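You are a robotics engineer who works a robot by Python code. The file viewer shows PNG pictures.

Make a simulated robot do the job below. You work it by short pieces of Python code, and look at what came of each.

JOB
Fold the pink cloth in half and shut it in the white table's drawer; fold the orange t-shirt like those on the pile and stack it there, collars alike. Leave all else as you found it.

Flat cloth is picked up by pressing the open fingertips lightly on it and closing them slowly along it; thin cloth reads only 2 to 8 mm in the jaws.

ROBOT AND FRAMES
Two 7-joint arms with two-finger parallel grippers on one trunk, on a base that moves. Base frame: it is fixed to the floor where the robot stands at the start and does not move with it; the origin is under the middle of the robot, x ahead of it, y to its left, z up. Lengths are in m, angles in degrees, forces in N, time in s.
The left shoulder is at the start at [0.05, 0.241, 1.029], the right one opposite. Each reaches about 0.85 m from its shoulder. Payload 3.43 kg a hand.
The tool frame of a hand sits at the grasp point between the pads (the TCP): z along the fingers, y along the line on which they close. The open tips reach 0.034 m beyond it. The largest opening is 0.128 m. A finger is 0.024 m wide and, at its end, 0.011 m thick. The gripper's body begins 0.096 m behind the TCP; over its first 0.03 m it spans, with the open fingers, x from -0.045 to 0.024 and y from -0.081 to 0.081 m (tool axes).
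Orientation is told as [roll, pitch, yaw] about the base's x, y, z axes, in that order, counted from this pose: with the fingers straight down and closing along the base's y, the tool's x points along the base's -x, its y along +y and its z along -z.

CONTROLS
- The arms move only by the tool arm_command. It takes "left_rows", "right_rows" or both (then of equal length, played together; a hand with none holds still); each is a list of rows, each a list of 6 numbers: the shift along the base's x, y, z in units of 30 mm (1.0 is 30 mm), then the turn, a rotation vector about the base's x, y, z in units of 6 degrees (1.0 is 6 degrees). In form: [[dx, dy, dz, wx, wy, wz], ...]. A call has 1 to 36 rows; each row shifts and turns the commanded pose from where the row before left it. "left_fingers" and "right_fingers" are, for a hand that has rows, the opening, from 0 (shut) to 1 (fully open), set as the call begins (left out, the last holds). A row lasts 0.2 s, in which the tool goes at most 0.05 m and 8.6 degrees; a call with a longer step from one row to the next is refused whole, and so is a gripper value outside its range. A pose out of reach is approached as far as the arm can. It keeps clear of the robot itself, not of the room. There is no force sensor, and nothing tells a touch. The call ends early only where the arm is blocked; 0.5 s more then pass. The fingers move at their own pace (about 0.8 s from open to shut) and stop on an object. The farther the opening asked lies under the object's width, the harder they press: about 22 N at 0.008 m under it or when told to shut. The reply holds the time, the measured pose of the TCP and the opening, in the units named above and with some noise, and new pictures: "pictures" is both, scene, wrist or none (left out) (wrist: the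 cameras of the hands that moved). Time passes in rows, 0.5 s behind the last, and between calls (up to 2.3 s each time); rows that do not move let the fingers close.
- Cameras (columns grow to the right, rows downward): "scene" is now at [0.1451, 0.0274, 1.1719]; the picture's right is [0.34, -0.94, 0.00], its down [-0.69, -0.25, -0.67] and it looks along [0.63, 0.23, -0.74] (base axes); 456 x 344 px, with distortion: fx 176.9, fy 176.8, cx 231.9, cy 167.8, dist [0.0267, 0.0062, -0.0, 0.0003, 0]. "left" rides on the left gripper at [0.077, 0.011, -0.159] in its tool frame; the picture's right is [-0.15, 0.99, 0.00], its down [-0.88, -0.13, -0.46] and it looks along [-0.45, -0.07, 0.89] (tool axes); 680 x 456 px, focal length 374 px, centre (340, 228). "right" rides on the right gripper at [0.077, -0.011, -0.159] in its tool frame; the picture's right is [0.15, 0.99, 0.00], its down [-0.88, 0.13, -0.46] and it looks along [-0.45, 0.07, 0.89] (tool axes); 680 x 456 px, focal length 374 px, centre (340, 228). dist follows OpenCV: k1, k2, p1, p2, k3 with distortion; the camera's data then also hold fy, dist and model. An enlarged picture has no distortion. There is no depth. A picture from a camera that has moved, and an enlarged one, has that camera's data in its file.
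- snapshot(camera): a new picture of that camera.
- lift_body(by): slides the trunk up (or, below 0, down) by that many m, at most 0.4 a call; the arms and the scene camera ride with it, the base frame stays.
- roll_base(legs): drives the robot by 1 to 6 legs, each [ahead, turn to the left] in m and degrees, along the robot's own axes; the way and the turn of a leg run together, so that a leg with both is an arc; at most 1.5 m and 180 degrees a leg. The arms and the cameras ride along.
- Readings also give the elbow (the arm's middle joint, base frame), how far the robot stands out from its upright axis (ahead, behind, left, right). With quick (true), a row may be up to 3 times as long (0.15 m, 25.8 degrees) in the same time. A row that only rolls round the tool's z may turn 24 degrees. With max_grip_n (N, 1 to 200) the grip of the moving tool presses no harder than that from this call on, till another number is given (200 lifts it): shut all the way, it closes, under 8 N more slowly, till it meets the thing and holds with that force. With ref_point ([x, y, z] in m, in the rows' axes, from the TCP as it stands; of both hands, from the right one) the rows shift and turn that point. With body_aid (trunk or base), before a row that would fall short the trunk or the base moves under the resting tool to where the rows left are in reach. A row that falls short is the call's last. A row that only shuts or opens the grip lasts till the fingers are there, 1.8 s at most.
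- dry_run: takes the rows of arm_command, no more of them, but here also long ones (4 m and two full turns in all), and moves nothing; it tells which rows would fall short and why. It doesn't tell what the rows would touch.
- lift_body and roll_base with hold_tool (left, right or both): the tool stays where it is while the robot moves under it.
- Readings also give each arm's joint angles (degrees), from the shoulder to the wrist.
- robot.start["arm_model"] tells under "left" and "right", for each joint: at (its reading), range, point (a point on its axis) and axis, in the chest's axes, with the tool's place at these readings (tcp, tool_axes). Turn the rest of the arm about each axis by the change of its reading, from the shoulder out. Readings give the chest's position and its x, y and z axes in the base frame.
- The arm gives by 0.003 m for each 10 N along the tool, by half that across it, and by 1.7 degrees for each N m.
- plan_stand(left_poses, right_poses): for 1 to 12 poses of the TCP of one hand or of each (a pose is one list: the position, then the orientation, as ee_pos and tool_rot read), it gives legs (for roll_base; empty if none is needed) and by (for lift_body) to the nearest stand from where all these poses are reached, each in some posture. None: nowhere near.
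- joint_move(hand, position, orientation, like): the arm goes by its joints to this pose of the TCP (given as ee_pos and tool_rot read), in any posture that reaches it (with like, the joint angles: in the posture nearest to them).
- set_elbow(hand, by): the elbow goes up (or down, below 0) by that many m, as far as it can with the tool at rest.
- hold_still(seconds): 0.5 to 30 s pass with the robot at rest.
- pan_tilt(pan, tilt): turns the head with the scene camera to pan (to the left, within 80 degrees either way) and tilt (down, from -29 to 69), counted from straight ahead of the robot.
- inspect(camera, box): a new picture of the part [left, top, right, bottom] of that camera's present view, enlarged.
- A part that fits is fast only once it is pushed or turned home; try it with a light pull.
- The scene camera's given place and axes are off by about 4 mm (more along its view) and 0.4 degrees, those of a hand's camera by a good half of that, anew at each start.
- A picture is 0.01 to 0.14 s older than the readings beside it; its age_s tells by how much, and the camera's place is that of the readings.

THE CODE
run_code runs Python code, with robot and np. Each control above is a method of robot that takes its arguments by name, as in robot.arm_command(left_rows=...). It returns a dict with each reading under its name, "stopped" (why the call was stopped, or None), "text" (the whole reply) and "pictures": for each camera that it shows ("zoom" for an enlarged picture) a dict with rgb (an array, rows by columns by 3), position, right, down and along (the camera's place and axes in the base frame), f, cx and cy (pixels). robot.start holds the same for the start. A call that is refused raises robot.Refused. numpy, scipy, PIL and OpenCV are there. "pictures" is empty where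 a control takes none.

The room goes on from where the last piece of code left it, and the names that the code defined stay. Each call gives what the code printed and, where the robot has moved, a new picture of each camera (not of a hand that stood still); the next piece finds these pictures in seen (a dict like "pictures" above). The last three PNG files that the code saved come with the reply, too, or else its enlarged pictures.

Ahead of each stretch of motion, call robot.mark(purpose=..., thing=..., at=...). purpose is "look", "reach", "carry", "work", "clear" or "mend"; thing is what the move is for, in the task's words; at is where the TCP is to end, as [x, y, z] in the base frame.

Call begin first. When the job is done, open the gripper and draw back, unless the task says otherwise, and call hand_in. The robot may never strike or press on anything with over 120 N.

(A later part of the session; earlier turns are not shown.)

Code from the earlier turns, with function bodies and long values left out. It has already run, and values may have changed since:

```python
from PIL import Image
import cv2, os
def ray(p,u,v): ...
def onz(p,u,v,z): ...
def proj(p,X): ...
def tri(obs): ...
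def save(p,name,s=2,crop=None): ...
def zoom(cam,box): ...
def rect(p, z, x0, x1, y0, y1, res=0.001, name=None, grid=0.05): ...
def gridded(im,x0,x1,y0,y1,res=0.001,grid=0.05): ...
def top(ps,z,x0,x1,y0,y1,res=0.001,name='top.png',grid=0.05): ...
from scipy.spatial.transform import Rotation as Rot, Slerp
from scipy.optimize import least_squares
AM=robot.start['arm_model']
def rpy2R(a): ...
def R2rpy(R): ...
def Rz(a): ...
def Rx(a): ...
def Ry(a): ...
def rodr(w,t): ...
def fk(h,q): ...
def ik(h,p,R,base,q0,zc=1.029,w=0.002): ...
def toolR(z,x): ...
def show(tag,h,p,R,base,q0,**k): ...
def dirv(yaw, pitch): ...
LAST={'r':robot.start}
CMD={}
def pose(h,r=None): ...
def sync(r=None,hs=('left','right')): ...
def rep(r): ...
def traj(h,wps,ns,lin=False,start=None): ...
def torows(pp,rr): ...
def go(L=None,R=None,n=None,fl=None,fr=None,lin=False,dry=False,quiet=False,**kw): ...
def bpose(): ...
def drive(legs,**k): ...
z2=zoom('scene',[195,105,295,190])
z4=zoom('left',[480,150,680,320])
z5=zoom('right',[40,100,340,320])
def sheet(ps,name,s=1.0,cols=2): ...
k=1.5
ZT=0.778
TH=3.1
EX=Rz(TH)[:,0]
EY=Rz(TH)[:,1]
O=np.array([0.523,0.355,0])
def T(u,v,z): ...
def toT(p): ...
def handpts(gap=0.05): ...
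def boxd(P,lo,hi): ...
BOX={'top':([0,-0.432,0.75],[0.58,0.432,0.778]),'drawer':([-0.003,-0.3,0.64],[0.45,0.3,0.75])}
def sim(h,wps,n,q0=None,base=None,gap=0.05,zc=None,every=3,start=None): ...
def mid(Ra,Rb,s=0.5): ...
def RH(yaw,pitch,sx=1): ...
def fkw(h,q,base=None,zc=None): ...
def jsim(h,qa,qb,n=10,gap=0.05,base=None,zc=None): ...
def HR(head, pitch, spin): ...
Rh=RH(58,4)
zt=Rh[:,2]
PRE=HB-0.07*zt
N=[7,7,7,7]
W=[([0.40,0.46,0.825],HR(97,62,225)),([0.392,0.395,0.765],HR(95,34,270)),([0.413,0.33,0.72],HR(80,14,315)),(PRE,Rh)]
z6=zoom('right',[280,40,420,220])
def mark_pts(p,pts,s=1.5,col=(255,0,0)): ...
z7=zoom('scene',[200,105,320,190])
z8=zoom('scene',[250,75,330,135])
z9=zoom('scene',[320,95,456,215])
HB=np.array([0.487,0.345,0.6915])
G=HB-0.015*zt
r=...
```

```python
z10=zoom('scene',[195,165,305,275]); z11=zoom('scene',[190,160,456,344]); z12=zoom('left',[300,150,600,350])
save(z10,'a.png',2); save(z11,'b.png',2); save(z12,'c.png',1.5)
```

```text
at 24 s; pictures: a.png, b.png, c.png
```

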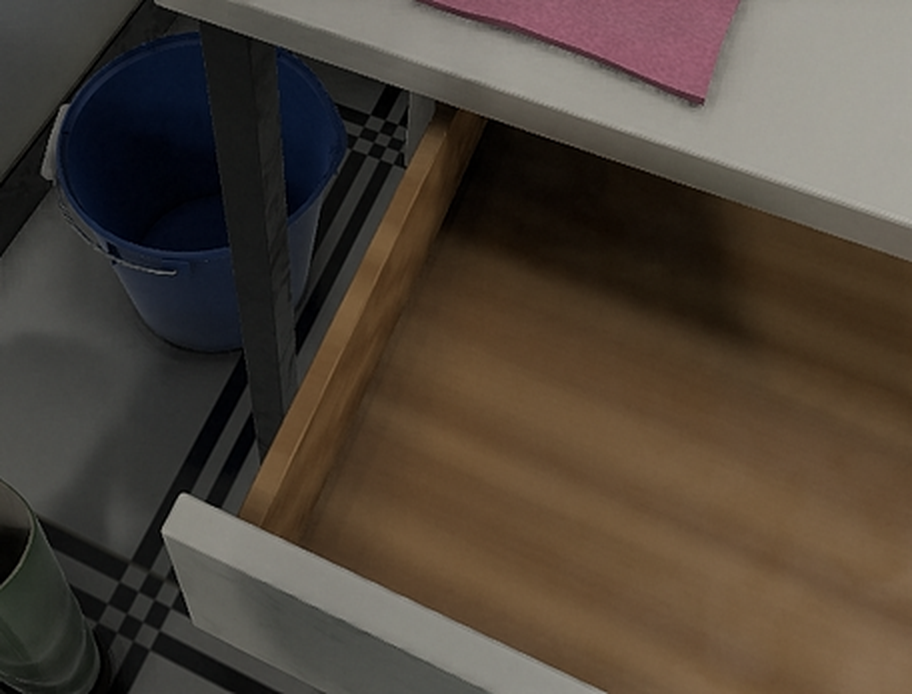

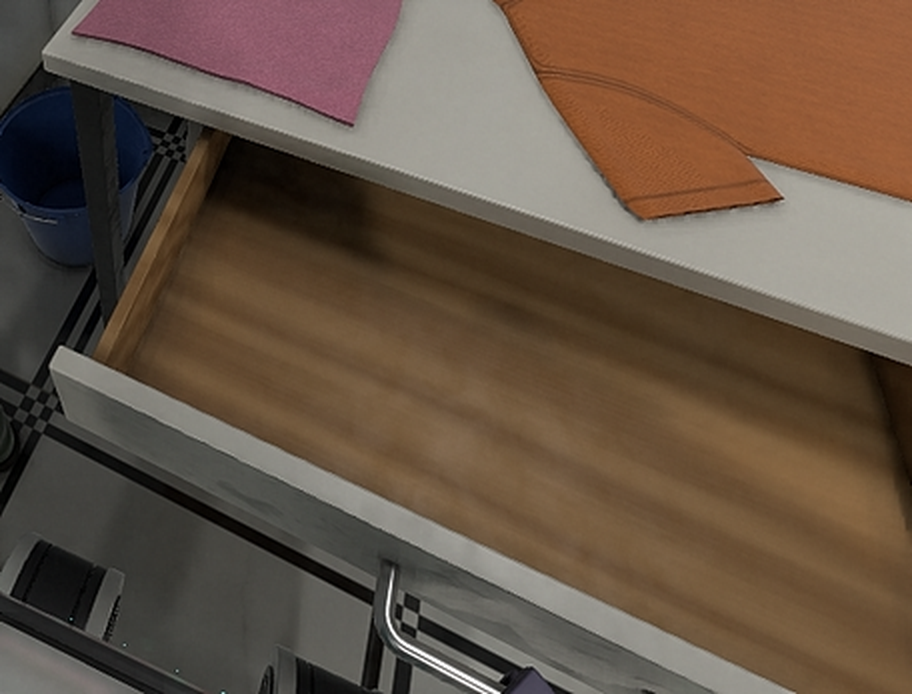

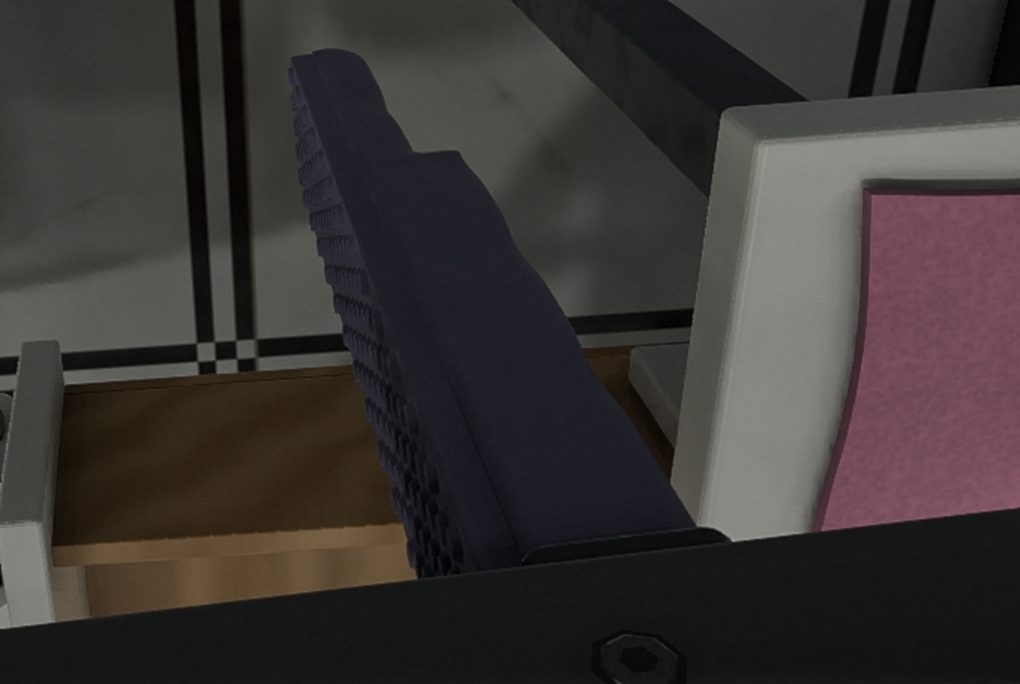

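```python
a=tri([(z10,184/2,494/2),(z12,42/k,522/k)]);print('front top inner left',a,toT(a[0]))
a=tri([(z10,163/2,532/2),(z12,1/k,525/k)]);print('front top outer left',a,toT(a[0]))
a=tri([(z10,190/2,617/2),(z12,22/k,342/k)]);print('front bottom outer left',a,toT(a[0]))
def onplane(p,u,v,n,c):
    o,d=ray(p,u,v); return o+d*((c-n@o)/(n@d))
for z in (0.72,0.73,0.74): print(z,'side top inner',toT(onz(z10,262/2,528/2,z)),toT(onz(z10,455/2,113/2,z)),toT(onz(z12,200/k,557/k,z)),'outer',toT(onz(z12,200/k,535/k,z)))
for z in (0.64,0.65,0.66): print(z,'floor line L',toT(onz(z10,303/2,545/2,z)),toT(onz(z10,440/2,230/2,z)),'R',toT(onz(z11,868/2,352/2,z)),toT(onz(z11,908/2,480/2,z)))
print('floor-front line from left cam')
for z in (0.64,0.65,0.66): print(z,toT(onz(z12,88/k,590/k,z)))
# cloth corners
for nm,(u,v) in dict(NL=(100,781),NR=(413,766),FL=(89,460),FR=(404,449)).items():
    P=np.array([1.15-v*0.0008,0.85-u*0.0008,0.783]);print(nm,P,toT(P))
```

```text
front top inner left (array([0.3036, 0.641 , 0.7448]), [0.0017, 0.0017]) [-0.2036  0.2975  0.7448]
front top outer left (array([0.2892, 0.6403, 0.7449]), [0.0022, 0.0022]) [-0.218   0.2975  0.7449]
front bottom outer left (array([0.2884, 0.6432, 0.6286]), [0.0008, 0.0008]) [-0.2186  0.3005  0.6286]
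0.72 side top inner [-0.1975  0.2711  0.72  ] [0.0206 0.273  0.72  ] [-0.1497  0.2569  0.72  ] outer [-0.1492  0.267   0.72  ]
0.73 side top inner [-0.2002  0.2692  0.73  ] [0.0131 0.2711 0.73  ] [-0.1497  0.2652  0.73  ] outer [-0.1492  0.2751  0.73  ]
0.74 side top inner [-0.2029  0.2672  0.74  ] [0.0056 0.2691 0.74  ] [-0.1497  0.2736  0.74  ] outer [-0.1492  0.2832  0.74  ]
0.64 floor line L [-0.1751  0.2667  0.64  ] [0.0022 0.2686 0.64  ] R [ 0.0867 -0.2748  0.64  ] [-0.0108 -0.2754  0.64  ]
0.65 floor line L [-0.1778  0.2651  0.65  ] [-0.0038  0.267   0.65  ] R [ 0.0791 -0.2662  0.65  ] [-0.0166 -0.2668  0.65  ]
0.66 floor line L [-0.1805  0.2635  0.66  ] [-0.0099  0.2654  0.66  ] R [ 0.0714 -0.2575  0.66  ] [-0.0224 -0.2581  0.66  ]
floor-front line from left cam
0.64 [-0.2016  0.1748  0.64  ]
0.65 [-0.2004  0.1835  0.65  ]
0.66 [-0.1992  0.1922  0.66  ]
NL [0.5252 0.77   0.783 ] [0.0246 0.4143 0.783 ]
NR [0.5372 0.5196 0.783 ] [0.0231 0.1636 0.783 ]
FL [0.782  0.7788 0.783 ] [0.2815 0.4092 0.783 ]
FR [0.7908 0.5268 0.783 ] [0.2767 0.1571 0.783 ]
at 24 s; pictures: none, as the robot has not moved
```

```python
BOX['drawer']=([-0.222,-0.3,0.628],[0.45,0.3,0.746])
def DN(yaw,tx=0,ty=0): # fingers down, yaw in table frame; ty>0: fingers lean to +u ; tx>0: fingers lean to +v
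    return Rz(TH)@Rx(tx)@Ry(-ty)@rpy2R([0,0,yaw])
ZP=0.778+0.034
UC=0.155
PL=T(UC,0.372,ZP+0.03); PR=T(UC,0.2,ZP+0.03)
qc=np.array(LAST['r']['right_joint angles'])
G1=CMD['right'][0]-0.045*zt
q1=show('back','right',G1,Rh,bpose(),qc)
for tx in (0,10):
    q2=show('cloth','right',PR,DN(90,tx),bpose(),[87,0,-75,45,78,-99,-42])
qm=show('mid','right',T(-0.08,-0.05,0.87),HR(70,45,30),bpose(),(q1+q2)/2)
Wj=jsim('right',q1,q2)
q=show('cloth','left',PL,DN(-90),bpose(),LAST['r']['left_joint angles'])
```

```text
back right [ -28.   81.  -69.  114.   40.   65. -112.] err 0.000 0.0 elbow [ 0.15 -0.06  0.97] wrist [0.11 0.08 0.7 ]
cloth right [ 94. -20. -70.   8.  71. -94. -58.] err 0.004 1.4 elbow [0.4  0.4  1.05] wrist [0.66 0.56 1.08]
cloth right [ 90.  -8. -71.  27.  81. -92. -52.] err 0.000 0.0 elbow [0.43 0.34 1.04] wrist [0.67 0.52 1.07]
mid right [ 53.  95. -53. 135. 114. -47. -91.] err 0.000 0.0 elbow [ 0.17 -0.06  1.05] wrist [0.39 0.14 1.04]
0.1 [0.294 0.294 0.607] z [ 0.54  0.82 -0.2 ] elb [ 0.15 -0.05  0.92] wr [0.17 0.1  0.65] {'top': 0.228, 'drawer': -0.012}
0.2 [0.368 0.307 0.538] z [ 0.55  0.76 -0.35] elb [ 0.17 -0.02  0.87] wr [0.24 0.13 0.62] {'top': 0.202, 'drawer': -0.028}
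0.3 [0.451 0.325 0.492] z [ 0.56  0.68 -0.48] elb [0.2  0.01 0.83] wr [0.32 0.16 0.61] {'top': 0.162, 'drawer': -0.025}
0.4 [0.532 0.349 0.473] z [ 0.54  0.6  -0.59] elb [0.25 0.05 0.81] wr [0.41 0.21 0.61] {'top': 0.129, 'drawer': -0.052}
0.5 [0.606 0.382 0.482] z [ 0.49  0.53 -0.69] elb [0.3  0.09 0.81] wr [0.49 0.26 0.64] {'top': 0.046, 'drawer': -0.058}
0.6 [0.664 0.421 0.517] z [ 0.42  0.47 -0.78] elb [0.35 0.14 0.83] wr [0.57 0.31 0.7 ] {'top': -0.013, 'drawer': -0.058}
0.7 [0.702 0.463 0.576] z [ 0.32  0.42 -0.85] elb [0.39 0.19 0.86] wr [0.63 0.36 0.78] {'top': -0.013, 'drawer': -0.058}
0.8 [0.716 0.504 0.654] z [ 0.21  0.36 -0.91] elb [0.42 0.25 0.91] wr [0.67 0.42 0.87] {'top': -0.013, 'drawer': -0.056}
0.9 [0.704 0.538 0.745] z [ 0.1   0.28 -0.96] elb [0.44 0.3  0.97] wr [0.68 0.47 0.97] {'top': -0.014, 'drawer': -0.042}
1.0 [0.667 0.563 0.841] z [-0.01  0.17 -0.98] elb [0.43 0.34 1.03] wr [0.67 0.52 1.07] {'top': 0.027, 'drawer': 0.059}
cloth left [ 91.  15. -79.  42.  83. -98. -67.] err 0.000 0.0 elbow [0.37 0.82 1.04] wrist [0.66 0.73 1.08]
at 24 s; pictures: none, as the robot has not moved
```

```python
Rr=DN(90,18); Rl=DN(-90)
PL=T(UC,0.372,ZP+0.03); PR=T(UC,0.2,ZP+0.032)
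G1=CMD['right'][0]-0.02*EX-0.075*EY
q1=show('back','right',G1,Rh,bpose(),qc)
qa=show('a','right',T(-0.25,-0.16,0.79),HR(62,18,10),bpose(),[0,90,-60,125,70,30,-110])
qm=show('mid','right',T(-0.09,-0.10,0.85),HR(68,40,35),bpose(),[45,90,-55,125,95,-30,-90])
qn=show('n','right',T(0.07,0.08,0.865),HR(85,62,72),bpose(),[70,45,-60,90,90,-70,-70])
q2=show('cloth','right',PR,Rr,bpose(),[87,0,-75,45,78,-99,-42])
Wj=[(G1,Rh)]+jsim('right',q1,qa,3)+jsim('right',qa,qm,4)+jsim('right',qm,qn,3)+jsim('right',qn,q2,3)
Nj=[4]+[2]*13
go(R=Wj,n=Nj,dry=True);
sim('right',Wj,Nj,every=2)
```

```text
back right [ -27.   84.  -69.  110.   39.   71. -107.] err 0.000 0.0 elbow [ 0.16 -0.06  0.98] wrist [0.12 0.04 0.7 ]
a right [-14. 120. -80. 126.  43.  70. -89.] err 0.000 0.0 elbow [ 0.21 -0.03  1.16] wrist [ 0.18 -0.02  0.86]
mid right [  57.  107.  -69.  132.  132.  -39. -114.] err 0.000 0.0 elbow [ 0.12 -0.06  1.08] wrist [0.37 0.08 1.  ]
n right [ 77.  38. -64.  92.  93. -83. -44.] err 0.000 0.0 elbow [0.41 0.1  0.98] wrist [0.58 0.33 1.07]
cloth right [ 86.  -0. -67.  38.  83. -89. -49.] err 0.000 0.0 elbow [0.44 0.3  1.02] wrist [0.67 0.49 1.07]
0.3 [0.258 0.22  0.721] z [ 0.47  0.87 -0.12] elb [ 0.19 -0.06  1.04] wr [0.15 0.01 0.75] {'top': 0.239, 'drawer': 0.018}
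0.7 [0.271 0.199 0.754] z [ 0.45  0.87 -0.21] elb [ 0.2  -0.05  1.1 ] wr [ 0.17 -0.01  0.8 ] {'top': 0.225, 'drawer': 0.017}
1.0 [0.282 0.182 0.789] z [ 0.45  0.84 -0.31] elb [ 0.21 -0.03  1.16] wr [ 0.18 -0.02  0.86] {'top': 0.215, 'drawer': 0.012}
0.2 [0.392 0.144 0.745] z [ 0.66  0.57 -0.49] elb [ 0.17 -0.04  1.15] wr [0.24 0.01 0.86] {'top': 0.098, 'drawer': -0.049}
0.5 [0.457 0.13  0.742] z [ 0.68  0.4  -0.61] elb [ 0.14 -0.05  1.13] wr [0.3  0.04 0.89] {'top': 0.029, 'drawer': -0.054}
0.8 [0.474 0.171 0.772] z [ 0.55  0.47 -0.69] elb [ 0.12 -0.06  1.1 ] wr [0.34 0.06 0.93] {'top': 0.01, 'drawer': -0.025}
1.0 [0.439 0.25  0.849] z [ 0.29  0.71 -0.64] elb [ 0.12 -0.06  1.07] wr [0.37 0.08 1.  ] {'top': 0.08, 'drawer': 0.053}
0.3 [0.494 0.295 0.839] z [ 0.13  0.71 -0.69] elb [ 0.22 -0.05  1.01] wr [0.46 0.13 1.  ] {'top': 0.042, 'drawer': 0.045}
0.7 [0.55  0.358 0.842] z [ 0.05  0.62 -0.78] elb [0.33 0.   0.98] wr [0.54 0.21 1.03] {'top': 0.02, 'drawer': 0.052}
1.0 [0.589 0.439 0.864] z [ 0.04  0.47 -0.88] elb [0.41 0.1  0.98] wr [0.58 0.33 1.07] {'top': 0.045, 'drawer': 0.077}
0.3 [0.635 0.482 0.862] z [ 0.03  0.44 -0.9 ] elb [0.43 0.16 0.99] wr [0.63 0.38 1.07] {'top': 0.044, 'drawer': 0.076}
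0.7 [0.661 0.525 0.854] z [ 0.01  0.39 -0.92] elb [0.45 0.23 1.  ] wr [0.66 0.43 1.07] {'top': 0.038, 'drawer': 0.07}
1.0 [0.667 0.563 0.843] z [-0.02  0.31 -0.95] elb [0.44 0.3  1.02] wr [0.67 0.49 1.07] {'top': 0.029, 'drawer': 0.061}
right rows 30 max step 0.069 m 11.3 deg
right hand would fall short: row 25, 26, 27, 28, 29, 30 (row 25: joint 1, 2 at its end (1 is at the shoulder); short by 0.013 m and 1.0 degrees; another posture of the arm reaches the last pose; with body_aid the robot looks for a place from which the rows are in reach)
2 [0.246 0.278 0.692] [ -27.   81.  -68.  114.   40.   65. -110.] err 0.000 0.0 elb [ 0.15 -0.06  0.97] {'top': 0.25, 'drawer': 0.027}
4 [0.243 0.244 0.692] [ -28.   84.  -68.  110.   39.   71. -107.] err 0.000 0.0 elb [ 0.16 -0.06  0.98] {'top': 0.254, 'drawer': 0.031}
6 [0.258 0.22  0.721] [ -27.   96.  -68.  115.   41.   71. -102.] err 0.000 0.0 elb [ 0.19 -0.06  1.04] {'top': 0.239, 'drawer': 0.018}
8 [0.271 0.199 0.754] [-27. 109. -70. 121.  44.  73. -98.] err 0.000 0.0 elb [ 0.22 -0.05  1.1 ] {'top': 0.225, 'drawer': 0.017}
10 [0.282 0.182 0.789] [-26. 121. -73. 126.  47.  75. -94.] err 0.000 0.0 elb [ 0.24 -0.02  1.16] {'top': 0.215, 'drawer': 0.012}
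12 [0.392 0.144 0.745] [ -20.  121.  -63.  128.   75.   54. -101.] err 0.000 0.0 elb [ 0.23 -0.02  1.16] {'top': 0.098, 'drawer': -0.049}
14 [0.457 0.13  0.742] [ -19.  124.  -50.  129.   96.   38. -100.] err 0.000 0.0 elb [ 0.23 -0.01  1.18] {'top': 0.029, 'drawer': -0.054}
16 [0.474 0.171 0.772] [-21. 135. -39. 131.  87.  30. -69.] err 0.000 0.0 elb [0.25 0.03 1.22] {'top': 0.01, 'drawer': -0.025}
18 [0.439 0.25  0.849] [-13. 145. -34. 132.  48.  40. -21.] err 0.000 0.0 elb [0.23 0.07 1.27] {'top': 0.08, 'drawer': 0.053}
20 [0.494 0.295 0.839] [-27. 145. -12. 119.  36.  38.   9.] err 0.000 0.0 elb [0.29 0.08 1.24] {'top': 0.042, 'drawer': 0.045}
22 [0.55  0.358 0.842] [-39. 145.  14. 105.   4.  36.  58.] err 0.000 0.0 elb [0.33 0.09 1.21] {'top': 0.02, 'drawer': 0.052}
24 [0.589 0.439 0.864] [-60. 145.  54.  92. -46.  51. 120.] err 0.000 0.0 elb [0.39 0.11 1.15] {'top': 0.045, 'drawer': 0.077}
26 [0.635 0.482 0.862] [-64. 145.  59.  90. -52.  46. 128.] err 0.031 7.9 elb [0.4  0.11 1.13] {'top': 0.044, 'drawer': 0.076}
28 [0.661 0.525 0.854] [-64. 145.  59.  93. -56.  40. 135.] err 0.068 15.6 elb [0.4  0.11 1.13] {'top': 0.038, 'drawer': 0.07}
30 [0.667 0.563 0.843] [-64. 145.  59.  96. -60.  38. 143.] err 0.100 21.6 elb [0.4  0.11 1.13] {'top': 0.029, 'drawer': 0.061}
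at 24 s; pictures: scene
```

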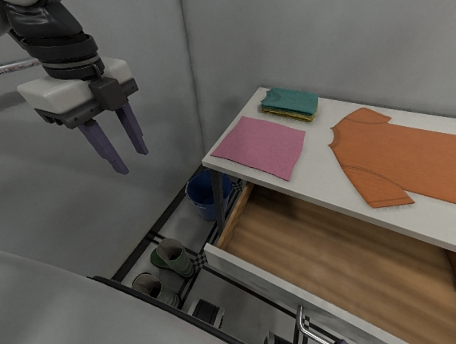

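```python
import time
def fkv(h,Q):
    m=AM[h];n=len(Q);R=np.tile(np.eye(3),(n,1,1));t=np.zeros((n,3));pts=[]
    for i in range(7):
        w=np.array(m['axis'][i]);w=w/np.linalg.norm(w);p=np.array(m['point'][i])
        pts.append(R@p+t)
        Ri=Rot.from_rotvec(np.radians(Q[:,i]-m['at'][i])[:,None]*w).as_matrix(); ti=p-Ri@p
        t=np.einsum('nij,nj->ni',R,ti)+t;R=R@Ri
    return R@np.array(m['tcp'])+t,R@np.array(m['tool_axes']).T,np.stack(pts,1)
def optpath(h,qa,qb,n=14,gap=0.05,clear=0.03,init=None,base=None,zc=None,wp=12):
    base=base or bpose(); zc=zc or LAST['r']['chest position'][2]
    B=Rz(base[2]);o=np.array([base[0],base[1],zc]);HP=handpts(gap)
    lo,hi=np.array(AM[h]['range']).T
    Q0=np.linspace(qa,qb,n+1)[1:-1] if init is None else init
    def res(x):
        Q=np.vstack([qa,x.reshape(-1,7),qb]);p,R,pts=fkv(h,Q)
        loc=p[:,None,:]+np.einsum('nij,kj->nki',R,HP)
        fa=np.stack([pts[:,3]*(1-s)+pts[:,5]*s for s in (0,0.33,0.66)],1)
        Pw=toT((loc@B.T+o).reshape(-1,3)); Fw=toT((fa@B.T+o).reshape(-1,3))
        out=[np.radians(np.diff(Q,axis=0)).ravel(),2*np.radians(np.diff(Q,2,axis=0)).ravel(),wp*np.diff(p,axis=0).ravel()]
        for b in BOX.values():
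            out.append(20*np.maximum(clear-boxd(Pw,*b),0).reshape(len(Q),-1).max(1))
            out.append(20*np.maximum(0.06+clear-boxd(Fw,*b),0).reshape(len(Q),-1).max(1))
        out.append(20*np.maximum(0.02-boxd(loc.reshape(-1,3),[-0.2,-0.18,-0.6],[0.15,0.18,0.25]),0).reshape(len(Q),-1).max(1))
        out.append(0.05*np.maximum(Q[:,1]-max(80,qa[1],qb[1]),0))
        return np.concatenate(out)
    s=least_squares(res,np.clip(Q0,lo+8.1,hi-8.1).ravel(),bounds=(np.tile(lo+8,n-1),np.tile(hi-8,n-1)),x_scale=30,max_nfev=60)
    Q=np.vstack([qa,s.x.reshape(-1,7),qb]);W=[]
    for q in Q[1:]:
        p,R,pts=fkw(h,q,base,zc);P=toT(p+HP@R.T)
        print(np.round(q),toT(p).round(3),'z',R[:,2].round(2),'elb',pts[3].round(2),{k:round(float(boxd(P,*b).min()),3) for k,b in BOX.items()});W.append((p,R))
    return Q,W
t0=time.time()
init=np.vstack([np.linspace(q1,[20,80,-60,135,50,30,-100],6)[1:],np.linspace([20,80,-60,135,50,30,-100],q2,10)[1:-1]])
Q,Wj=optpath('right',q1,q2,init=init);print(time.time()-t0)
Wj=[(G1,Rh)]+Wj;Nj=[4]+[2]*14
go(R=Wj,n=Nj,dry=True);
sim('right',Wj,Nj,every=2)
```

```text
[ -19.   86.  -68.  120.   34.   64. -109.] [-0.26  -0.039  0.749] z [0.41 0.91 0.09] elb [ 0.17 -0.06  0.99] {'top': 0.231, 'drawer': 0.005}
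[  -2.   90.  -60.  128.   26.   53. -109.] [-0.196  0.004  0.821] z [0.21 0.97 0.13] elb [ 0.18 -0.06  1.01] {'top': 0.136, 'drawer': -0.004}
[  10.   89.  -57.  133.   26.   38. -106.] [-0.148  0.032  0.856] z [0.21 0.98 0.06] elb [ 0.19 -0.06  1.01] {'top': 0.108, 'drawer': 0.011}
[  18.   85.  -57.  136.   32.   24. -101.] [-0.109  0.052  0.864] z [ 0.3   0.95 -0.01] elb [ 0.2  -0.06  0.99] {'top': 0.089, 'drawer': 0.027}
[ 26.  79. -58. 135.  41.  11. -95.] [-0.073  0.071  0.863] z [ 0.38  0.92 -0.07] elb [ 0.22 -0.05  0.96] {'top': 0.066, 'drawer': 0.032}
[ 33.  71. -59. 133.  51.  -1. -89.] [-0.037  0.091  0.861] z [ 0.41  0.9  -0.13] elb [ 0.24 -0.03  0.94] {'top': 0.046, 'drawer': 0.041}
[ 41.  63. -60. 128.  60. -13. -84.] [-0.002  0.111  0.858] z [ 0.41  0.88 -0.22] elb [ 0.28 -0.01  0.92] {'top': 0.037, 'drawer': 0.054}
[ 48.  55. -60. 121.  69. -25. -78.] [0.03  0.13  0.857] z [ 0.38  0.86 -0.32] elb [0.31 0.02 0.91] {'top': 0.032, 'drawer': 0.062}
[ 55.  48. -59. 113.  76. -38. -73.] [0.059 0.147 0.856] z [ 0.33  0.83 -0.44] elb [0.35 0.05 0.91] {'top': 0.03, 'drawer': 0.062}
[ 62.  40. -60. 102.  82. -50. -68.] [0.085 0.163 0.856] z [ 0.26  0.79 -0.56] elb [0.38 0.09 0.92] {'top': 0.029, 'drawer': 0.061}
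[ 68.  31. -60.  90.  85. -62. -63.] [0.108 0.176 0.855] z [ 0.18  0.71 -0.68] elb [0.41 0.13 0.93] {'top': 0.029, 'drawer': 0.061}
[ 75.  21. -62.  75.  86. -73. -58.] [0.129 0.187 0.852] z [ 0.1   0.6  -0.79] elb [0.43 0.18 0.96] {'top': 0.029, 'drawer': 0.061}
[ 81.  11. -64.  57.  86. -82. -53.] [0.146 0.196 0.847] z [ 0.03  0.47 -0.88] elb [0.44 0.24 0.99] {'top': 0.029, 'drawer': 0.061}
[ 86.  -0. -67.  38.  83. -89. -49.] [0.155 0.2   0.843] z [-0.02  0.31 -0.95] elb [0.44 0.3  1.02] {'top': 0.029, 'drawer': 0.061}
1.2653985023498535
right rows 32 max step 0.053 m 13.4 deg
every row is in reach
2 [0.245 0.257 0.692] [ -27.   83.  -68.  112.   40.   69. -108.] err 0.000 0.0 elb [ 0.16 -0.06  0.98] {'top': 0.252, 'drawer': 0.029}
4 [0.243 0.244 0.692] [ -28.   84.  -69.  110.   39.   71. -107.] err 0.000 0.0 elb [ 0.16 -0.06  0.98] {'top': 0.254, 'drawer': 0.031}
6 [0.266 0.302 0.749] [ -22.   86.  -64.  120.   33.   64. -108.] err 0.000 0.0 elb [ 0.17 -0.06  0.99] {'top': 0.231, 'drawer': 0.005}
8 [0.327 0.348 0.821] [ -10.   90.  -52.  128.   26.   53. -109.] err 0.000 0.0 elb [ 0.18 -0.06  1.01] {'top': 0.136, 'drawer': -0.004}
10 [0.374 0.379 0.856] [  -2.   89.  -44.  133.   26.   38. -106.] err 0.000 0.0 elb [ 0.19 -0.06  1.01] {'top': 0.108, 'drawer': 0.011}
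12 [0.411 0.401 0.864] [  4.  84. -42. 136.  28.  23. -97.] err 0.000 0.0 elb [ 0.19 -0.06  0.98] {'top': 0.089, 'drawer': 0.027}
14 [0.446 0.422 0.863] [ 16.  77. -48. 135.  28.   9. -83.] err 0.000 0.0 elb [ 0.21 -0.05  0.95] {'top': 0.066, 'drawer': 0.032}
16 [0.481 0.444 0.861] [ 34.  71. -61. 133.  35.  -1. -73.] err 0.000 0.0 elb [ 0.25 -0.03  0.94] {'top': 0.046, 'drawer': 0.041}
18 [0.515 0.465 0.858] [ 50.  65. -71. 128.  49.  -9. -70.] err 0.000 0.0 elb [ 0.29 -0.01  0.94] {'top': 0.037, 'drawer': 0.054}
20 [0.546 0.486 0.857] [ 61.  58. -75. 121.  66. -18. -70.] err 0.000 0.0 elb [0.33 0.01 0.95] {'top': 0.032, 'drawer': 0.062}
22 [0.574 0.505 0.856] [ 68.  51. -75. 113.  79. -29. -69.] err 0.000 0.0 elb [0.36 0.04 0.95] {'top': 0.03, 'drawer': 0.062}
24 [0.599 0.522 0.856] [ 73.  43. -75. 102.  88. -40. -67.] err 0.000 0.0 elb [0.39 0.08 0.96] {'top': 0.029, 'drawer': 0.061}
26 [0.622 0.536 0.855] [ 79.  34. -76.  90.  95. -52. -63.] err 0.000 0.0 elb [0.42 0.12 0.98] {'top': 0.029, 'drawer': 0.061}
28 [0.642 0.549 0.852] [ 84.  25. -78.  75.  99. -63. -58.] err 0.000 0.0 elb [0.44 0.17 1.  ] {'top': 0.029, 'drawer': 0.061}
30 [0.658 0.559 0.847] [ 89.  13. -81.  57. 101. -74. -54.] err 0.000 0.0 elb [0.45 0.23 1.02] {'top': 0.029, 'drawer': 0.061}
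32 [0.667 0.563 0.843] [ 92.   1. -84.  38. 100. -83. -49.] err 0.000 0.0 elb [0.44 0.3  1.04] {'top': 0.029, 'drawer': 0.061}
at 24 s; pictures: scene
```

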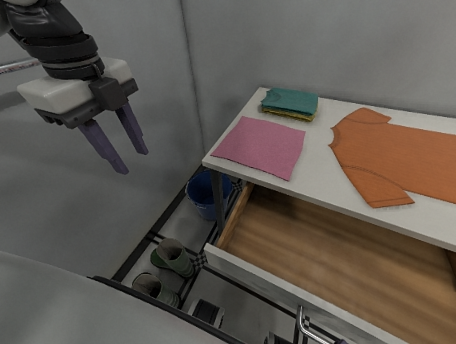

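```python
BOX['handle']=([-0.262,-0.075,0.684],[-0.22,0.078,0.699])
G1=CMD['right'][0]-0.032*EX-0.07*EY
G2=T(-0.285,-0.085,0.795); R2=RH(66,-3)
qq=show('up','right',G2,R2,bpose(),q1)
init=np.vstack([np.linspace(qq,[20,80,-60,135,50,20,-100],5)[1:],np.linspace([20,80,-60,135,50,20,-100],q2,9)[1:-1]])
Q,Wj=optpath('right',qq,q2,n=12,init=init,clear=0.035,wp=6)
WR=[(G1,Rh),(G2,R2)]+Wj;NR=[4,4]+[2]*12
go(R=WR,n=NR,dry=True);
sim('right',WR,NR,every=1)
```

```text
up right [ -26.  102.  -70.  126.   36.   76. -113.] err 0.000 0.0 elbow [ 0.2  -0.06  1.07] wrist [0.15 0.04 0.79]
[ -14.  103.  -68.  132.   37.   66. -106.] [-0.241 -0.044  0.823] z [0.36 0.93 0.07] elb [ 0.19 -0.06  1.07] {'top': 0.2, 'drawer': 0.029, 'handle': 0.071}
[   1.  101.  -64.  136.   40.   54. -100.] [-0.182 -0.014  0.86 ] z [0.33 0.94 0.1 ] elb [ 0.18 -0.06  1.07] {'top': 0.144, 'drawer': 0.025, 'handle': 0.064}
[ 13.  96. -61. 136.  44.  41. -95.] [-0.124  0.006  0.877] z [0.37 0.93 0.08] elb [ 0.18 -0.06  1.04] {'top': 0.114, 'drawer': 0.03, 'handle': 0.085}
[ 23.  87. -60. 135.  49.  26. -89.] [-0.075  0.029  0.879] z [0.42 0.91 0.03] elb [ 0.2  -0.06  1.  ] {'top': 0.081, 'drawer': 0.042, 'handle': 0.101}
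[ 32.  77. -60. 131.  55.  10. -84.] [-0.028  0.056  0.875] z [ 0.46  0.89 -0.05] elb [ 0.23 -0.05  0.96] {'top': 0.059, 'drawer': 0.051, 'handle': 0.127}
[ 41.  67. -60. 126.  61.  -6. -78.] [0.017 0.085 0.87 ] z [ 0.47  0.87 -0.15] elb [ 0.27 -0.02  0.93] {'top': 0.037, 'drawer': 0.057, 'handle': 0.161}
[ 50.  56. -61. 118.  67. -22. -73.] [0.059 0.114 0.866] z [ 0.45  0.85 -0.29] elb [0.32 0.02 0.92] {'top': 0.035, 'drawer': 0.067, 'handle': 0.202}
[ 58.  46. -61. 108.  73. -37. -68.] [0.097 0.142 0.863] z [ 0.4   0.8  -0.44] elb [0.36 0.06 0.92] {'top': 0.036, 'drawer': 0.068, 'handle': 0.25}
[ 66.  35. -61.  95.  77. -52. -63.] [0.129 0.167 0.862] z [ 0.33  0.73 -0.6 ] elb [0.4  0.11 0.93] {'top': 0.035, 'drawer': 0.067, 'handle': 0.297}
[ 74.  23. -63.  78.  81. -66. -58.] [0.151 0.186 0.86 ] z [ 0.23  0.62 -0.75] elb [0.43 0.17 0.96] {'top': 0.034, 'drawer': 0.066, 'handle': 0.34}
[ 81.  12. -64.  59.  83. -79. -54.] [0.162 0.198 0.854] z [ 0.12  0.48 -0.87] elb [0.44 0.24 0.99] {'top': 0.033, 'drawer': 0.065, 'handle': 0.365}
[ 86.  -0. -67.  38.  83. -89. -49.] [0.155 0.2   0.843] z [-0.02  0.31 -0.95] elb [0.44 0.3  1.02] {'top': 0.029, 'drawer': 0.061, 'handle': 0.376}
right rows 32 max step 0.039 m 9.0 deg
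every row is in reach
1 [0.248 0.294 0.692] [ -26.   80.  -67.  116.   41.   62. -112.] err 0.000 0.0 elb [ 0.15 -0.06  0.96] {'top': 0.247, 'drawer': 0.024, 'handle': 0.016}
2 [0.239 0.271 0.692] [ -28.   82.  -68.  113.   40.   67. -111.] err 0.000 0.0 elb [ 0.15 -0.06  0.97] {'top': 0.257, 'drawer': 0.034, 'handle': 0.016}
3 [0.233 0.255 0.692] [ -28.   83.  -69.  111.   39.   70. -110.] err 0.000 0.0 elb [ 0.15 -0.06  0.97] {'top': 0.264, 'drawer': 0.041, 'handle': 0.016}
4 [0.231 0.249 0.692] [ -29.   83.  -69.  110.   39.   72. -109.] err 0.000 0.0 elb [ 0.16 -0.06  0.98] {'top': 0.266, 'drawer': 0.043, 'handle': 0.016}
5 [0.232 0.249 0.705] [ -28.   86.  -69.  112.   37.   72. -110.] err 0.000 0.0 elb [ 0.16 -0.06  0.99] {'top': 0.266, 'drawer': 0.044, 'handle': 0.009}
6 [0.234 0.25  0.735] [ -29.   91.  -69.  117.   37.   73. -111.] err 0.000 0.0 elb [ 0.18 -0.06  1.01] {'top': 0.266, 'drawer': 0.044, 'handle': 0.004}
7 [0.238 0.252 0.769] [ -28.   98.  -70.  122.   37.   75. -113.] err 0.000 0.0 elb [ 0.19 -0.06  1.04] {'top': 0.263, 'drawer': 0.04, 'handle': 0.035}
8 [0.243 0.255 0.795] [ -28.  103.  -69.  126.   36.   76. -113.] err 0.000 0.0 elb [ 0.2  -0.06  1.07] {'top': 0.254, 'drawer': 0.035, 'handle': 0.059}
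9 [0.259 0.272 0.81 ] [ -26.  104.  -66.  129.   37.   73. -111.] err 0.000 0.0 elb [ 0.21 -0.06  1.08] {'top': 0.232, 'drawer': 0.03, 'handle': 0.068}
10 [0.285 0.298 0.823] [ -23.  104.  -61.  132.   39.   67. -108.] err 0.000 0.0 elb [ 0.21 -0.06  1.08] {'top': 0.2, 'drawer': 0.029, 'handle': 0.071}
11 [0.312 0.316 0.843] [ -19.  104.  -56.  135.   41.   62. -107.] err 0.000 0.0 elb [ 0.21 -0.05  1.08] {'top': 0.171, 'drawer': 0.011, 'handle': 0.056}
12 [0.342 0.331 0.86 ] [ -15.  104.  -50.  136.   43.   57. -104.] err 0.000 0.0 elb [ 0.2  -0.06  1.08] {'top': 0.144, 'drawer': 0.025, 'handle': 0.064}
13 [0.371 0.343 0.871] [ -12.  102.  -45.  137.   47.   51. -101.] err 0.000 0.0 elb [ 0.2  -0.06  1.07] {'top': 0.128, 'drawer': 0.025, 'handle': 0.076}
14 [0.399 0.354 0.877] [-10.  98. -40. 136.  48.  43. -98.] err 0.000 0.0 elb [ 0.2  -0.06  1.06] {'top': 0.114, 'drawer': 0.03, 'handle': 0.085}
15 [0.423 0.366 0.878] [ -8.  93. -35. 135.  48.  34. -93.] err 0.000 0.0 elb [ 0.19 -0.06  1.03] {'top': 0.096, 'drawer': 0.036, 'handle': 0.092}
16 [0.446 0.38  0.879] [ -2.  86. -34. 135.  45.  24. -86.] err 0.000 0.0 elb [ 0.19 -0.06  0.99] {'top': 0.081, 'drawer': 0.042, 'handle': 0.101}
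17 [0.469 0.394 0.877] [  8.  80. -39. 133.  40.  15. -75.] err 0.000 0.0 elb [ 0.2  -0.05  0.96] {'top': 0.068, 'drawer': 0.047, 'handle': 0.114}
18 [0.492 0.409 0.875] [ 21.  75. -48. 131.  38.   8. -68.] err 0.000 0.0 elb [ 0.22 -0.04  0.95] {'top': 0.059, 'drawer': 0.051, 'handle': 0.127}
19 [0.514 0.425 0.873] [ 35.  72. -59. 129.  41.   1. -64.] err 0.000 0.0 elb [ 0.25 -0.03  0.94] {'top': 0.047, 'drawer': 0.055, 'handle': 0.144}
20 [0.535 0.441 0.87 ] [ 46.  68. -67. 126.  46.  -4. -63.] err 0.000 0.0 elb [ 0.27 -0.02  0.94] {'top': 0.037, 'drawer': 0.057, 'handle': 0.161}
21 [0.556 0.457 0.868] [ 55.  64. -72. 123.  55. -10. -63.] err 0.000 0.0 elb [ 0.3  -0.01  0.94] {'top': 0.032, 'drawer': 0.061, 'handle': 0.181}
22 [0.576 0.472 0.866] [ 61.  59. -75. 118.  62. -16. -64.] err 0.000 0.0 elb [0.33 0.01 0.95] {'top': 0.035, 'drawer': 0.067, 'handle': 0.202}
23 [0.594 0.488 0.864] [ 66.  54. -75. 114.  69. -22. -64.] err 0.000 0.0 elb [0.35 0.03 0.95] {'top': 0.039, 'drawer': 0.071, 'handle': 0.226}
24 [0.612 0.502 0.863] [ 70.  49. -76. 108.  75. -29. -64.] err 0.000 0.0 elb [0.37 0.05 0.96] {'top': 0.036, 'drawer': 0.068, 'handle': 0.25}
25 [0.628 0.516 0.863] [ 74.  43. -76. 102.  80. -36. -62.] err 0.000 0.0 elb [0.39 0.08 0.97] {'top': 0.035, 'drawer': 0.067, 'handle': 0.275}
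26 [0.642 0.528 0.862] [ 77.  38. -76.  95.  84. -43. -61.] err 0.000 0.0 elb [0.41 0.1  0.97] {'top': 0.035, 'drawer': 0.067, 'handle': 0.297}
27 [0.655 0.539 0.861] [ 80.  32. -77.  87.  88. -50. -59.] err 0.000 0.0 elb [0.42 0.13 0.99] {'top': 0.034, 'drawer': 0.066, 'handle': 0.321}
28 [0.664 0.549 0.86 ] [ 83.  26. -77.  78.  91. -57. -58.] err 0.000 0.0 elb [0.43 0.16 1.  ] {'top': 0.034, 'drawer': 0.066, 'handle': 0.34}
29 [0.671 0.557 0.858] [ 86.  20. -79.  69.  94. -64. -55.] err 0.000 0.0 elb [0.44 0.19 1.01] {'top': 0.034, 'drawer': 0.066, 'handle': 0.353}
30 [0.674 0.562 0.854] [ 88.  14. -79.  59.  96. -71. -54.] err 0.000 0.0 elb [0.45 0.23 1.02] {'top': 0.033, 'drawer': 0.065, 'handle': 0.365}
31 [0.672 0.563 0.849] [ 90.   8. -81.  49.  97. -77. -51.] err 0.000 0.0 elb [0.45 0.26 1.03] {'top': 0.032, 'drawer': 0.064, 'handle': 0.373}
32 [0.667 0.563 0.843] [ 91.   1. -82.  38.  98. -84. -49.] err 0.000 0.0 elb [0.44 0.3  1.04] {'top': 0.029, 'drawer': 0.061, 'handle': 0.376}
at 24 s; pictures: scene
```

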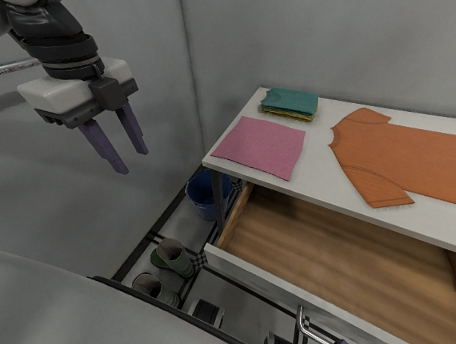

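```python
G1=CMD['right'][0]-0.038*EX-0.078*EY
G2=T(-0.292,-0.09,0.80)
Wk=[(p+np.array([0,0,dz]),R) for (p,R),dz in zip(Wj,[0.022,0.018,0.012,0.008,0.006,0.006,0.006,0.006,0.004,0.002,0,0])]
robot.mark(purpose='clear',thing='drawer handle',at=list(map(float,G2)))
go(R=[(None,None)],n=1,fr=0.045,quiet=True)
r=go(R=[(G1,Rh),(G2,R2)],n=[4,4],quiet=True)
assert not r['stopped']
robot.mark(purpose='reach',thing='pink cloth',at=list(map(float,PR)))
NR=[2,2,2,2,2,3,3,3,3,3,3,3]
cs=np.cumsum(NR)/sum(NR); p0,R0l=CMD['left']
WL=[(p0+(PL-p0)*(3*s*s-2*s**3)+np.array([0,0,0.03*np.sin(np.pi*s)*s]),mid(R0l,Rl,min(s,1))) for s in cs]
go(L=WL,R=Wk,n=NR,dry=True)
r=go(L=WL,R=Wk,n=NR,fl=0.045,fr=0.045)
```

```text
left rows 31 max step 0.016 m 0.1 deg
right rows 31 max step 0.043 m 6.0 deg
every row is in reach
t 34.5 stopped None base [0.057, 0.4765, 7.2] chest z 1.0269
  left [0.658, 0.7342, 0.8419] [-0.2, 0.2, -87.1] gap 0.0448 q [93.3, 13.4, -84.9, 39.5, 87.5, -96.5, -68.1] dev(mm) [ 0.3 -0.6 -0.1]
  right [0.6673, 0.5628, 0.8433] [0.6, -18.1, 93.1] gap 0.0448 q [99.3, -1.2, -107.2, 34.4, 124.5, -77.5, -54.0] dev(mm) [ 0.3 -0.3  0.4]
at 35 s; pictures: scene, right, left
```

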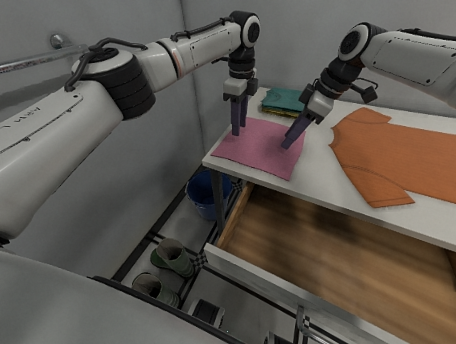

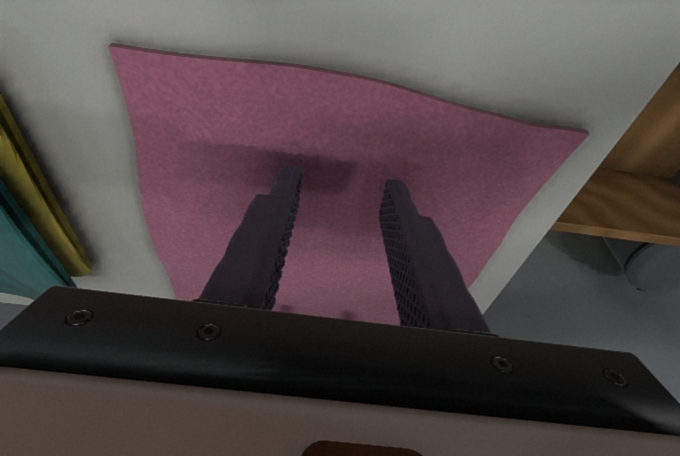

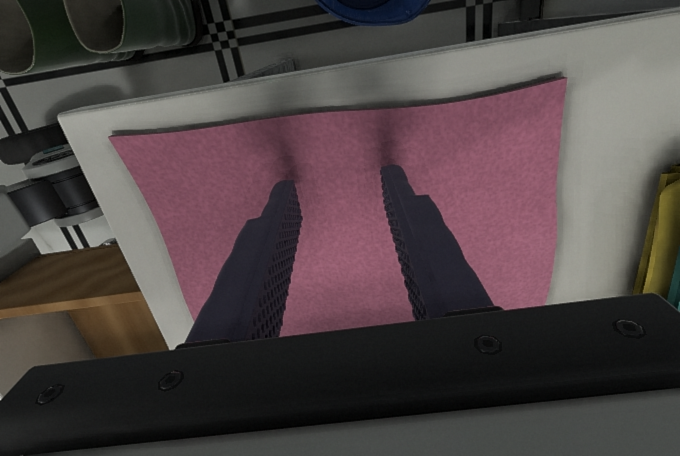

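```python
SL=seen['left'];SR=seen['right']
zl1=zoom('left',[40,80,160,160]); zl2=zoom('left',[500,40,620,120]); zr1=zoom('right',[60,10,180,90]); zr2=zoom('right',[520,90,640,170])
sheet([zl1,zl2,zr1,zr2],'a.png',1.0)
```

```text
a.png cell 680 456
at 35 s; pictures: a.png
```

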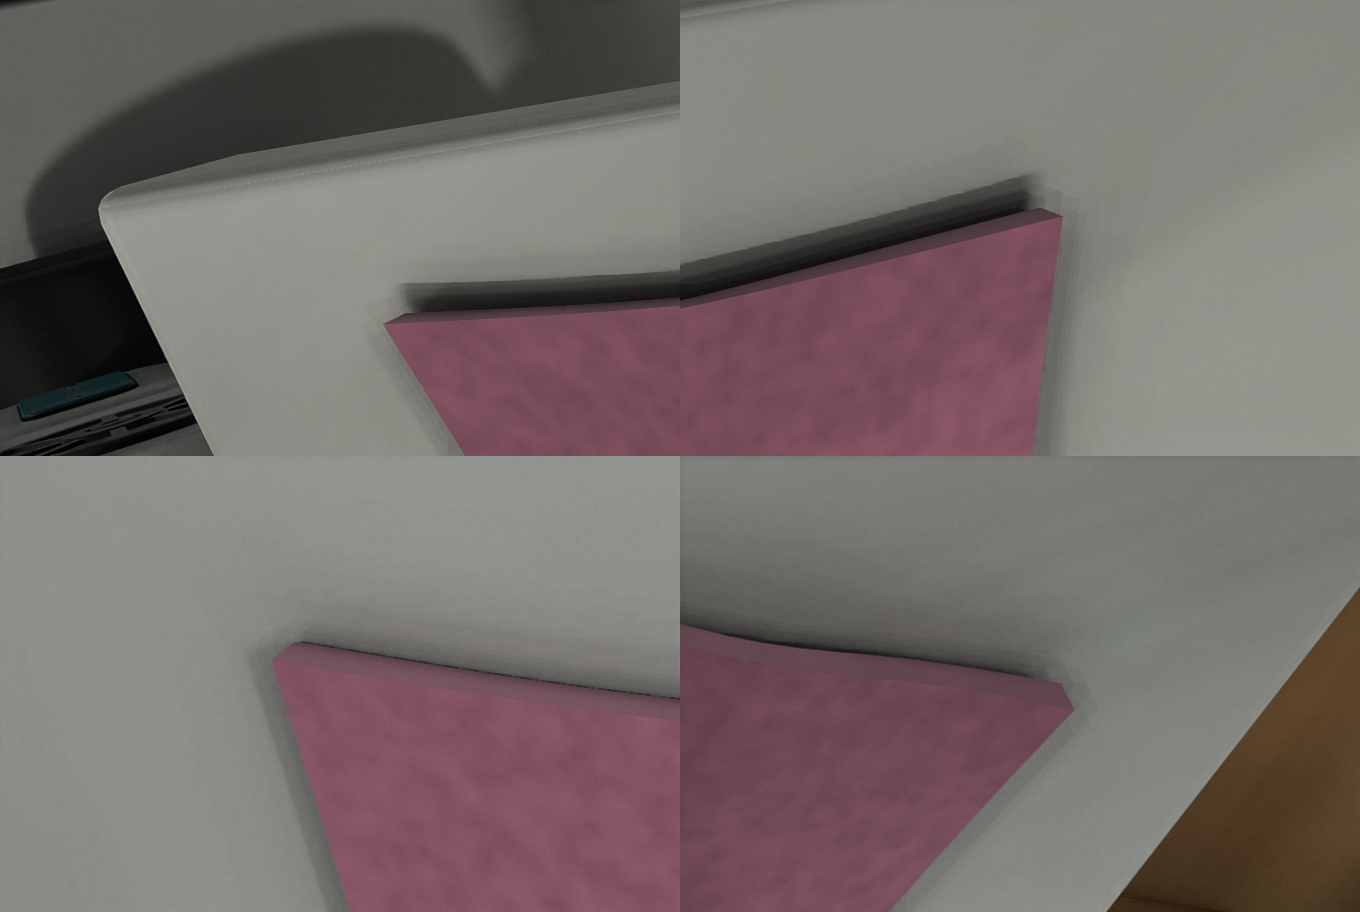

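```python
for nm,obs in dict(NL=[(zl1,384,324),(z4,523/k,229/k)],NL2=[(zl1,384,324),(z2,129/k,305/k)],NR=[(zr2,1074-680,710-456),(z5,879/k,590/k)],NR2=[(zr2,1074-680,710-456),(z2,611/k,462/k)],FL=[(zl2,1062-680,216),(z2,324/k,65/k)],tab=[(zl1,104,210),(z4,395/k,170/k)]).items():
    X,e=tri(obs);print(nm,toT(X),e)
for z in (0.778,0.782,0.786):
    print(z,[toT(onz(*o,z))[:2] for o in ((zl1,384,324),(zl2,1062-680,216),(zr2,1074-680,710-456),(zr1,273,660-456))])
def topT(ps,z,u0,u1,v0,v1,res=0.001,name='top.png',grid=0.05,pts=()):
    if isinstance(ps,dict): ps=[ps]
    B=Rz(TH).T; qs=[]
    for p in ps:
        q=dict(p); q['position']=B@(np.array(p['position'])-O)
        for kk in ('right','down','along'): q[kk]=B@np.array(p[kk])
        qs.append(q)
    im=top(qs,z,u0,u1,v0,v1,res,name,grid); return im
i1=topT(SL,0.782,-0.02,0.34,0.1,0.46,0.0006,'a.png'); i2=topT(SR,0.782,-0.02,0.34,0.1,0.46,0.0006,'b.png')
```

```text
NL [0.029  0.4181 0.7883] [0.0009, 0.0009]
NL2 [0.0256 0.4154 0.7829] [0.0012, 0.0012]
NR [0.0241 0.1677 0.7861] [0.0008, 0.0008]
NR2 [0.0234 0.1658 0.7854] [0.0013, 0.0013]
FL [0.2866 0.4098 0.7796] [0.0007, 0.0007]
tab [0.002  0.432  0.7825] [0.0006, 0.0006]
0.778 [array([0.0219, 0.4158]), array([0.288, 0.409]), array([0.0178, 0.1707]), array([0.2803, 0.1631])]
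0.782 [array([0.0245, 0.4163]), array([0.2858, 0.4097]), array([0.0209, 0.1688]), array([0.2779, 0.1614])]
0.786 [array([0.0271, 0.4169]), array([0.2837, 0.4104]), array([0.024 , 0.1669]), array([0.2756, 0.1596])]
at 35 s; pictures: a.png, b.png
```

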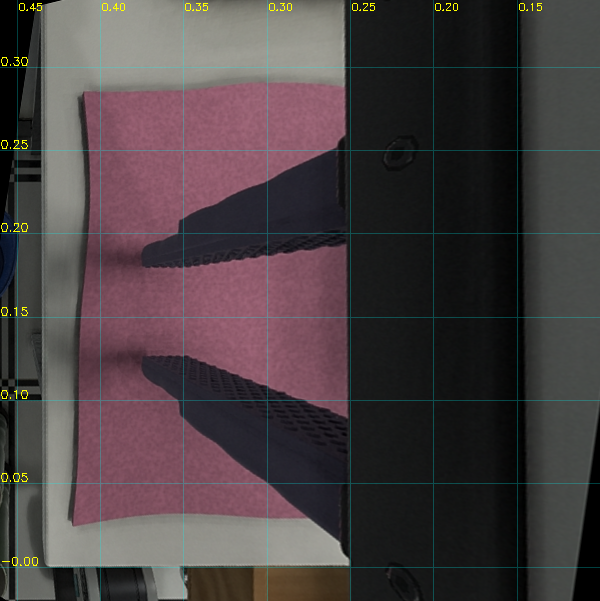

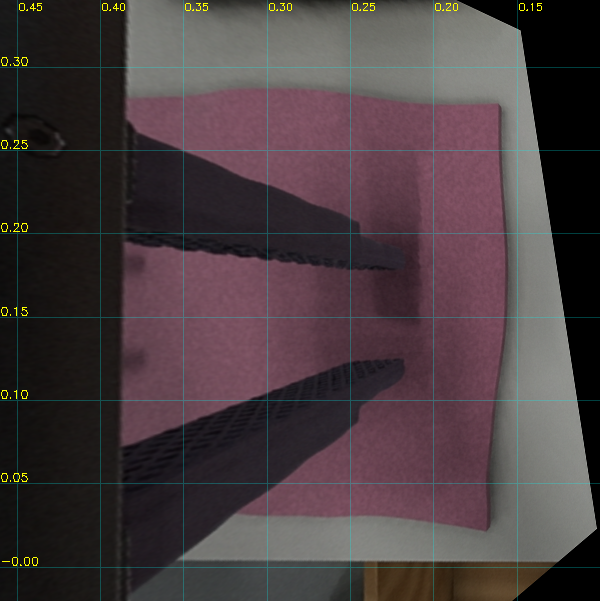

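```python
robot.mark(purpose='reach',thing='pink cloth',at=list(map(float,T(0.153,0.2,0.818))))
r=go(L=[(T(0.157,0.372,0.822),Rl),(T(0.157,0.372,0.8155),Rl)],R=[(T(0.153,0.2,0.824),Rr),(T(0.153,0.2,0.8175),Rr)],n=[3,3])
a=zoom('left',[240,120,440,254]);b=zoom('right',[240,120,440,254]);sheet([a,b],'a.png')
```

```text
t 36.0 stopped None base [0.057, 0.4765, 7.2] chest z 1.027
  left [0.6604, 0.7346, 0.8181] [0.0, 0.2, -87.1] gap 0.0448 q [90.9, 13.2, -84.9, 39.2, 86.3, -94.1, -68.4] dev(mm) [ 0.7 -0.3  2.6]
  right [0.665, 0.5625, 0.8199] [0.2, -18.2, 93.3] gap 0.0448 q [97.3, 0.1, -107.2, 37.4, 122.8, -74.5, -53.2] dev(mm) [ 0.  -0.5  2.4]
a.png cell 680 456
at 36 s; pictures: scene, right, left, a.png
```

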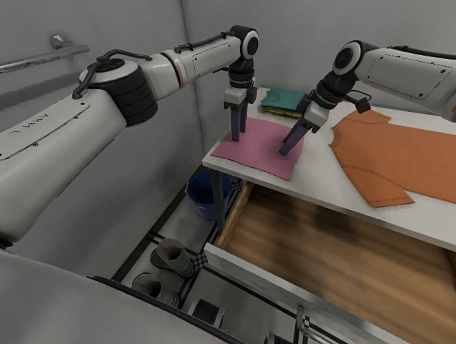

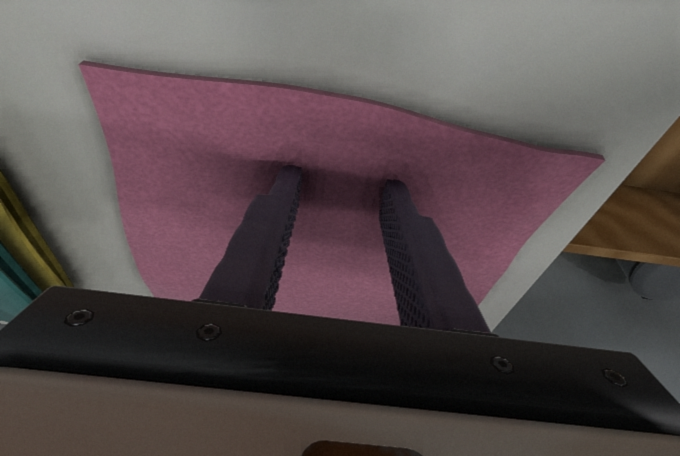

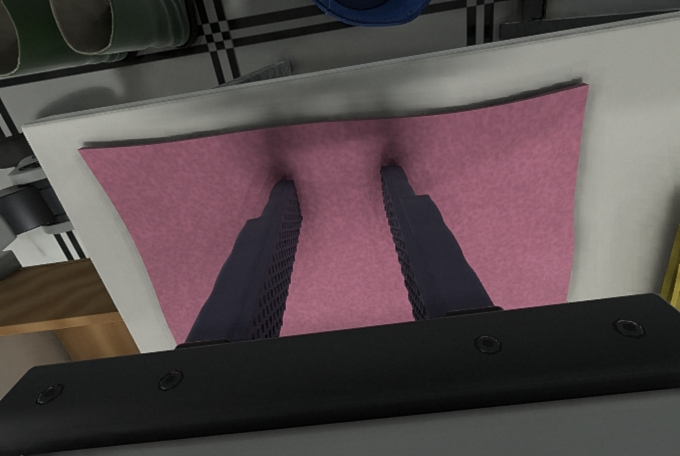

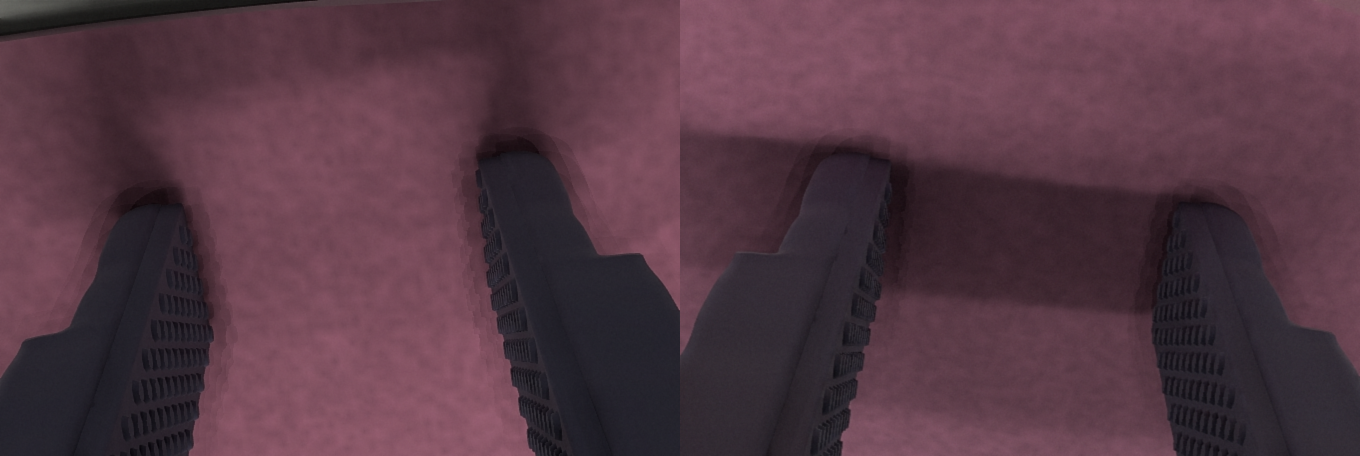

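```python
robot.mark(purpose='work',thing='pink cloth',at=list(map(float,CMD['right'][0])))
r=go(L=[(None,None)],R=[(None,None)],n=8,fl=0,fr=0,max_grip_n=7.5)
a=zoom('left',[190,90,490,290]);b=zoom('right',[190,90,490,290]);c=zoom('scene',[200,95,320,185]);sheet([a,b,c],'a.png')
```

```text
t 40.7 stopped None base [0.057, 0.4765, 7.2] chest z 1.0269
  left [0.6599, 0.7343, 0.8181] [0.4, 0.0, -86.9] gap 0.0056 q [90.8, 14.0, -84.5, 40.7, 86.1, -93.9, -67.6] dev(mm) [ 0.2 -0.6  2.6]
  right [0.6654, 0.5627, 0.8198] [0.3, -18.2, 93.1] gap 0.0051 q [97.1, -0.1, -106.8, 36.9, 122.4, -74.8, -53.2] dev(mm) [ 0.4 -0.3  2.3]
a.png cell 680 456
at 41 s; pictures: scene, right, left, a.png
```

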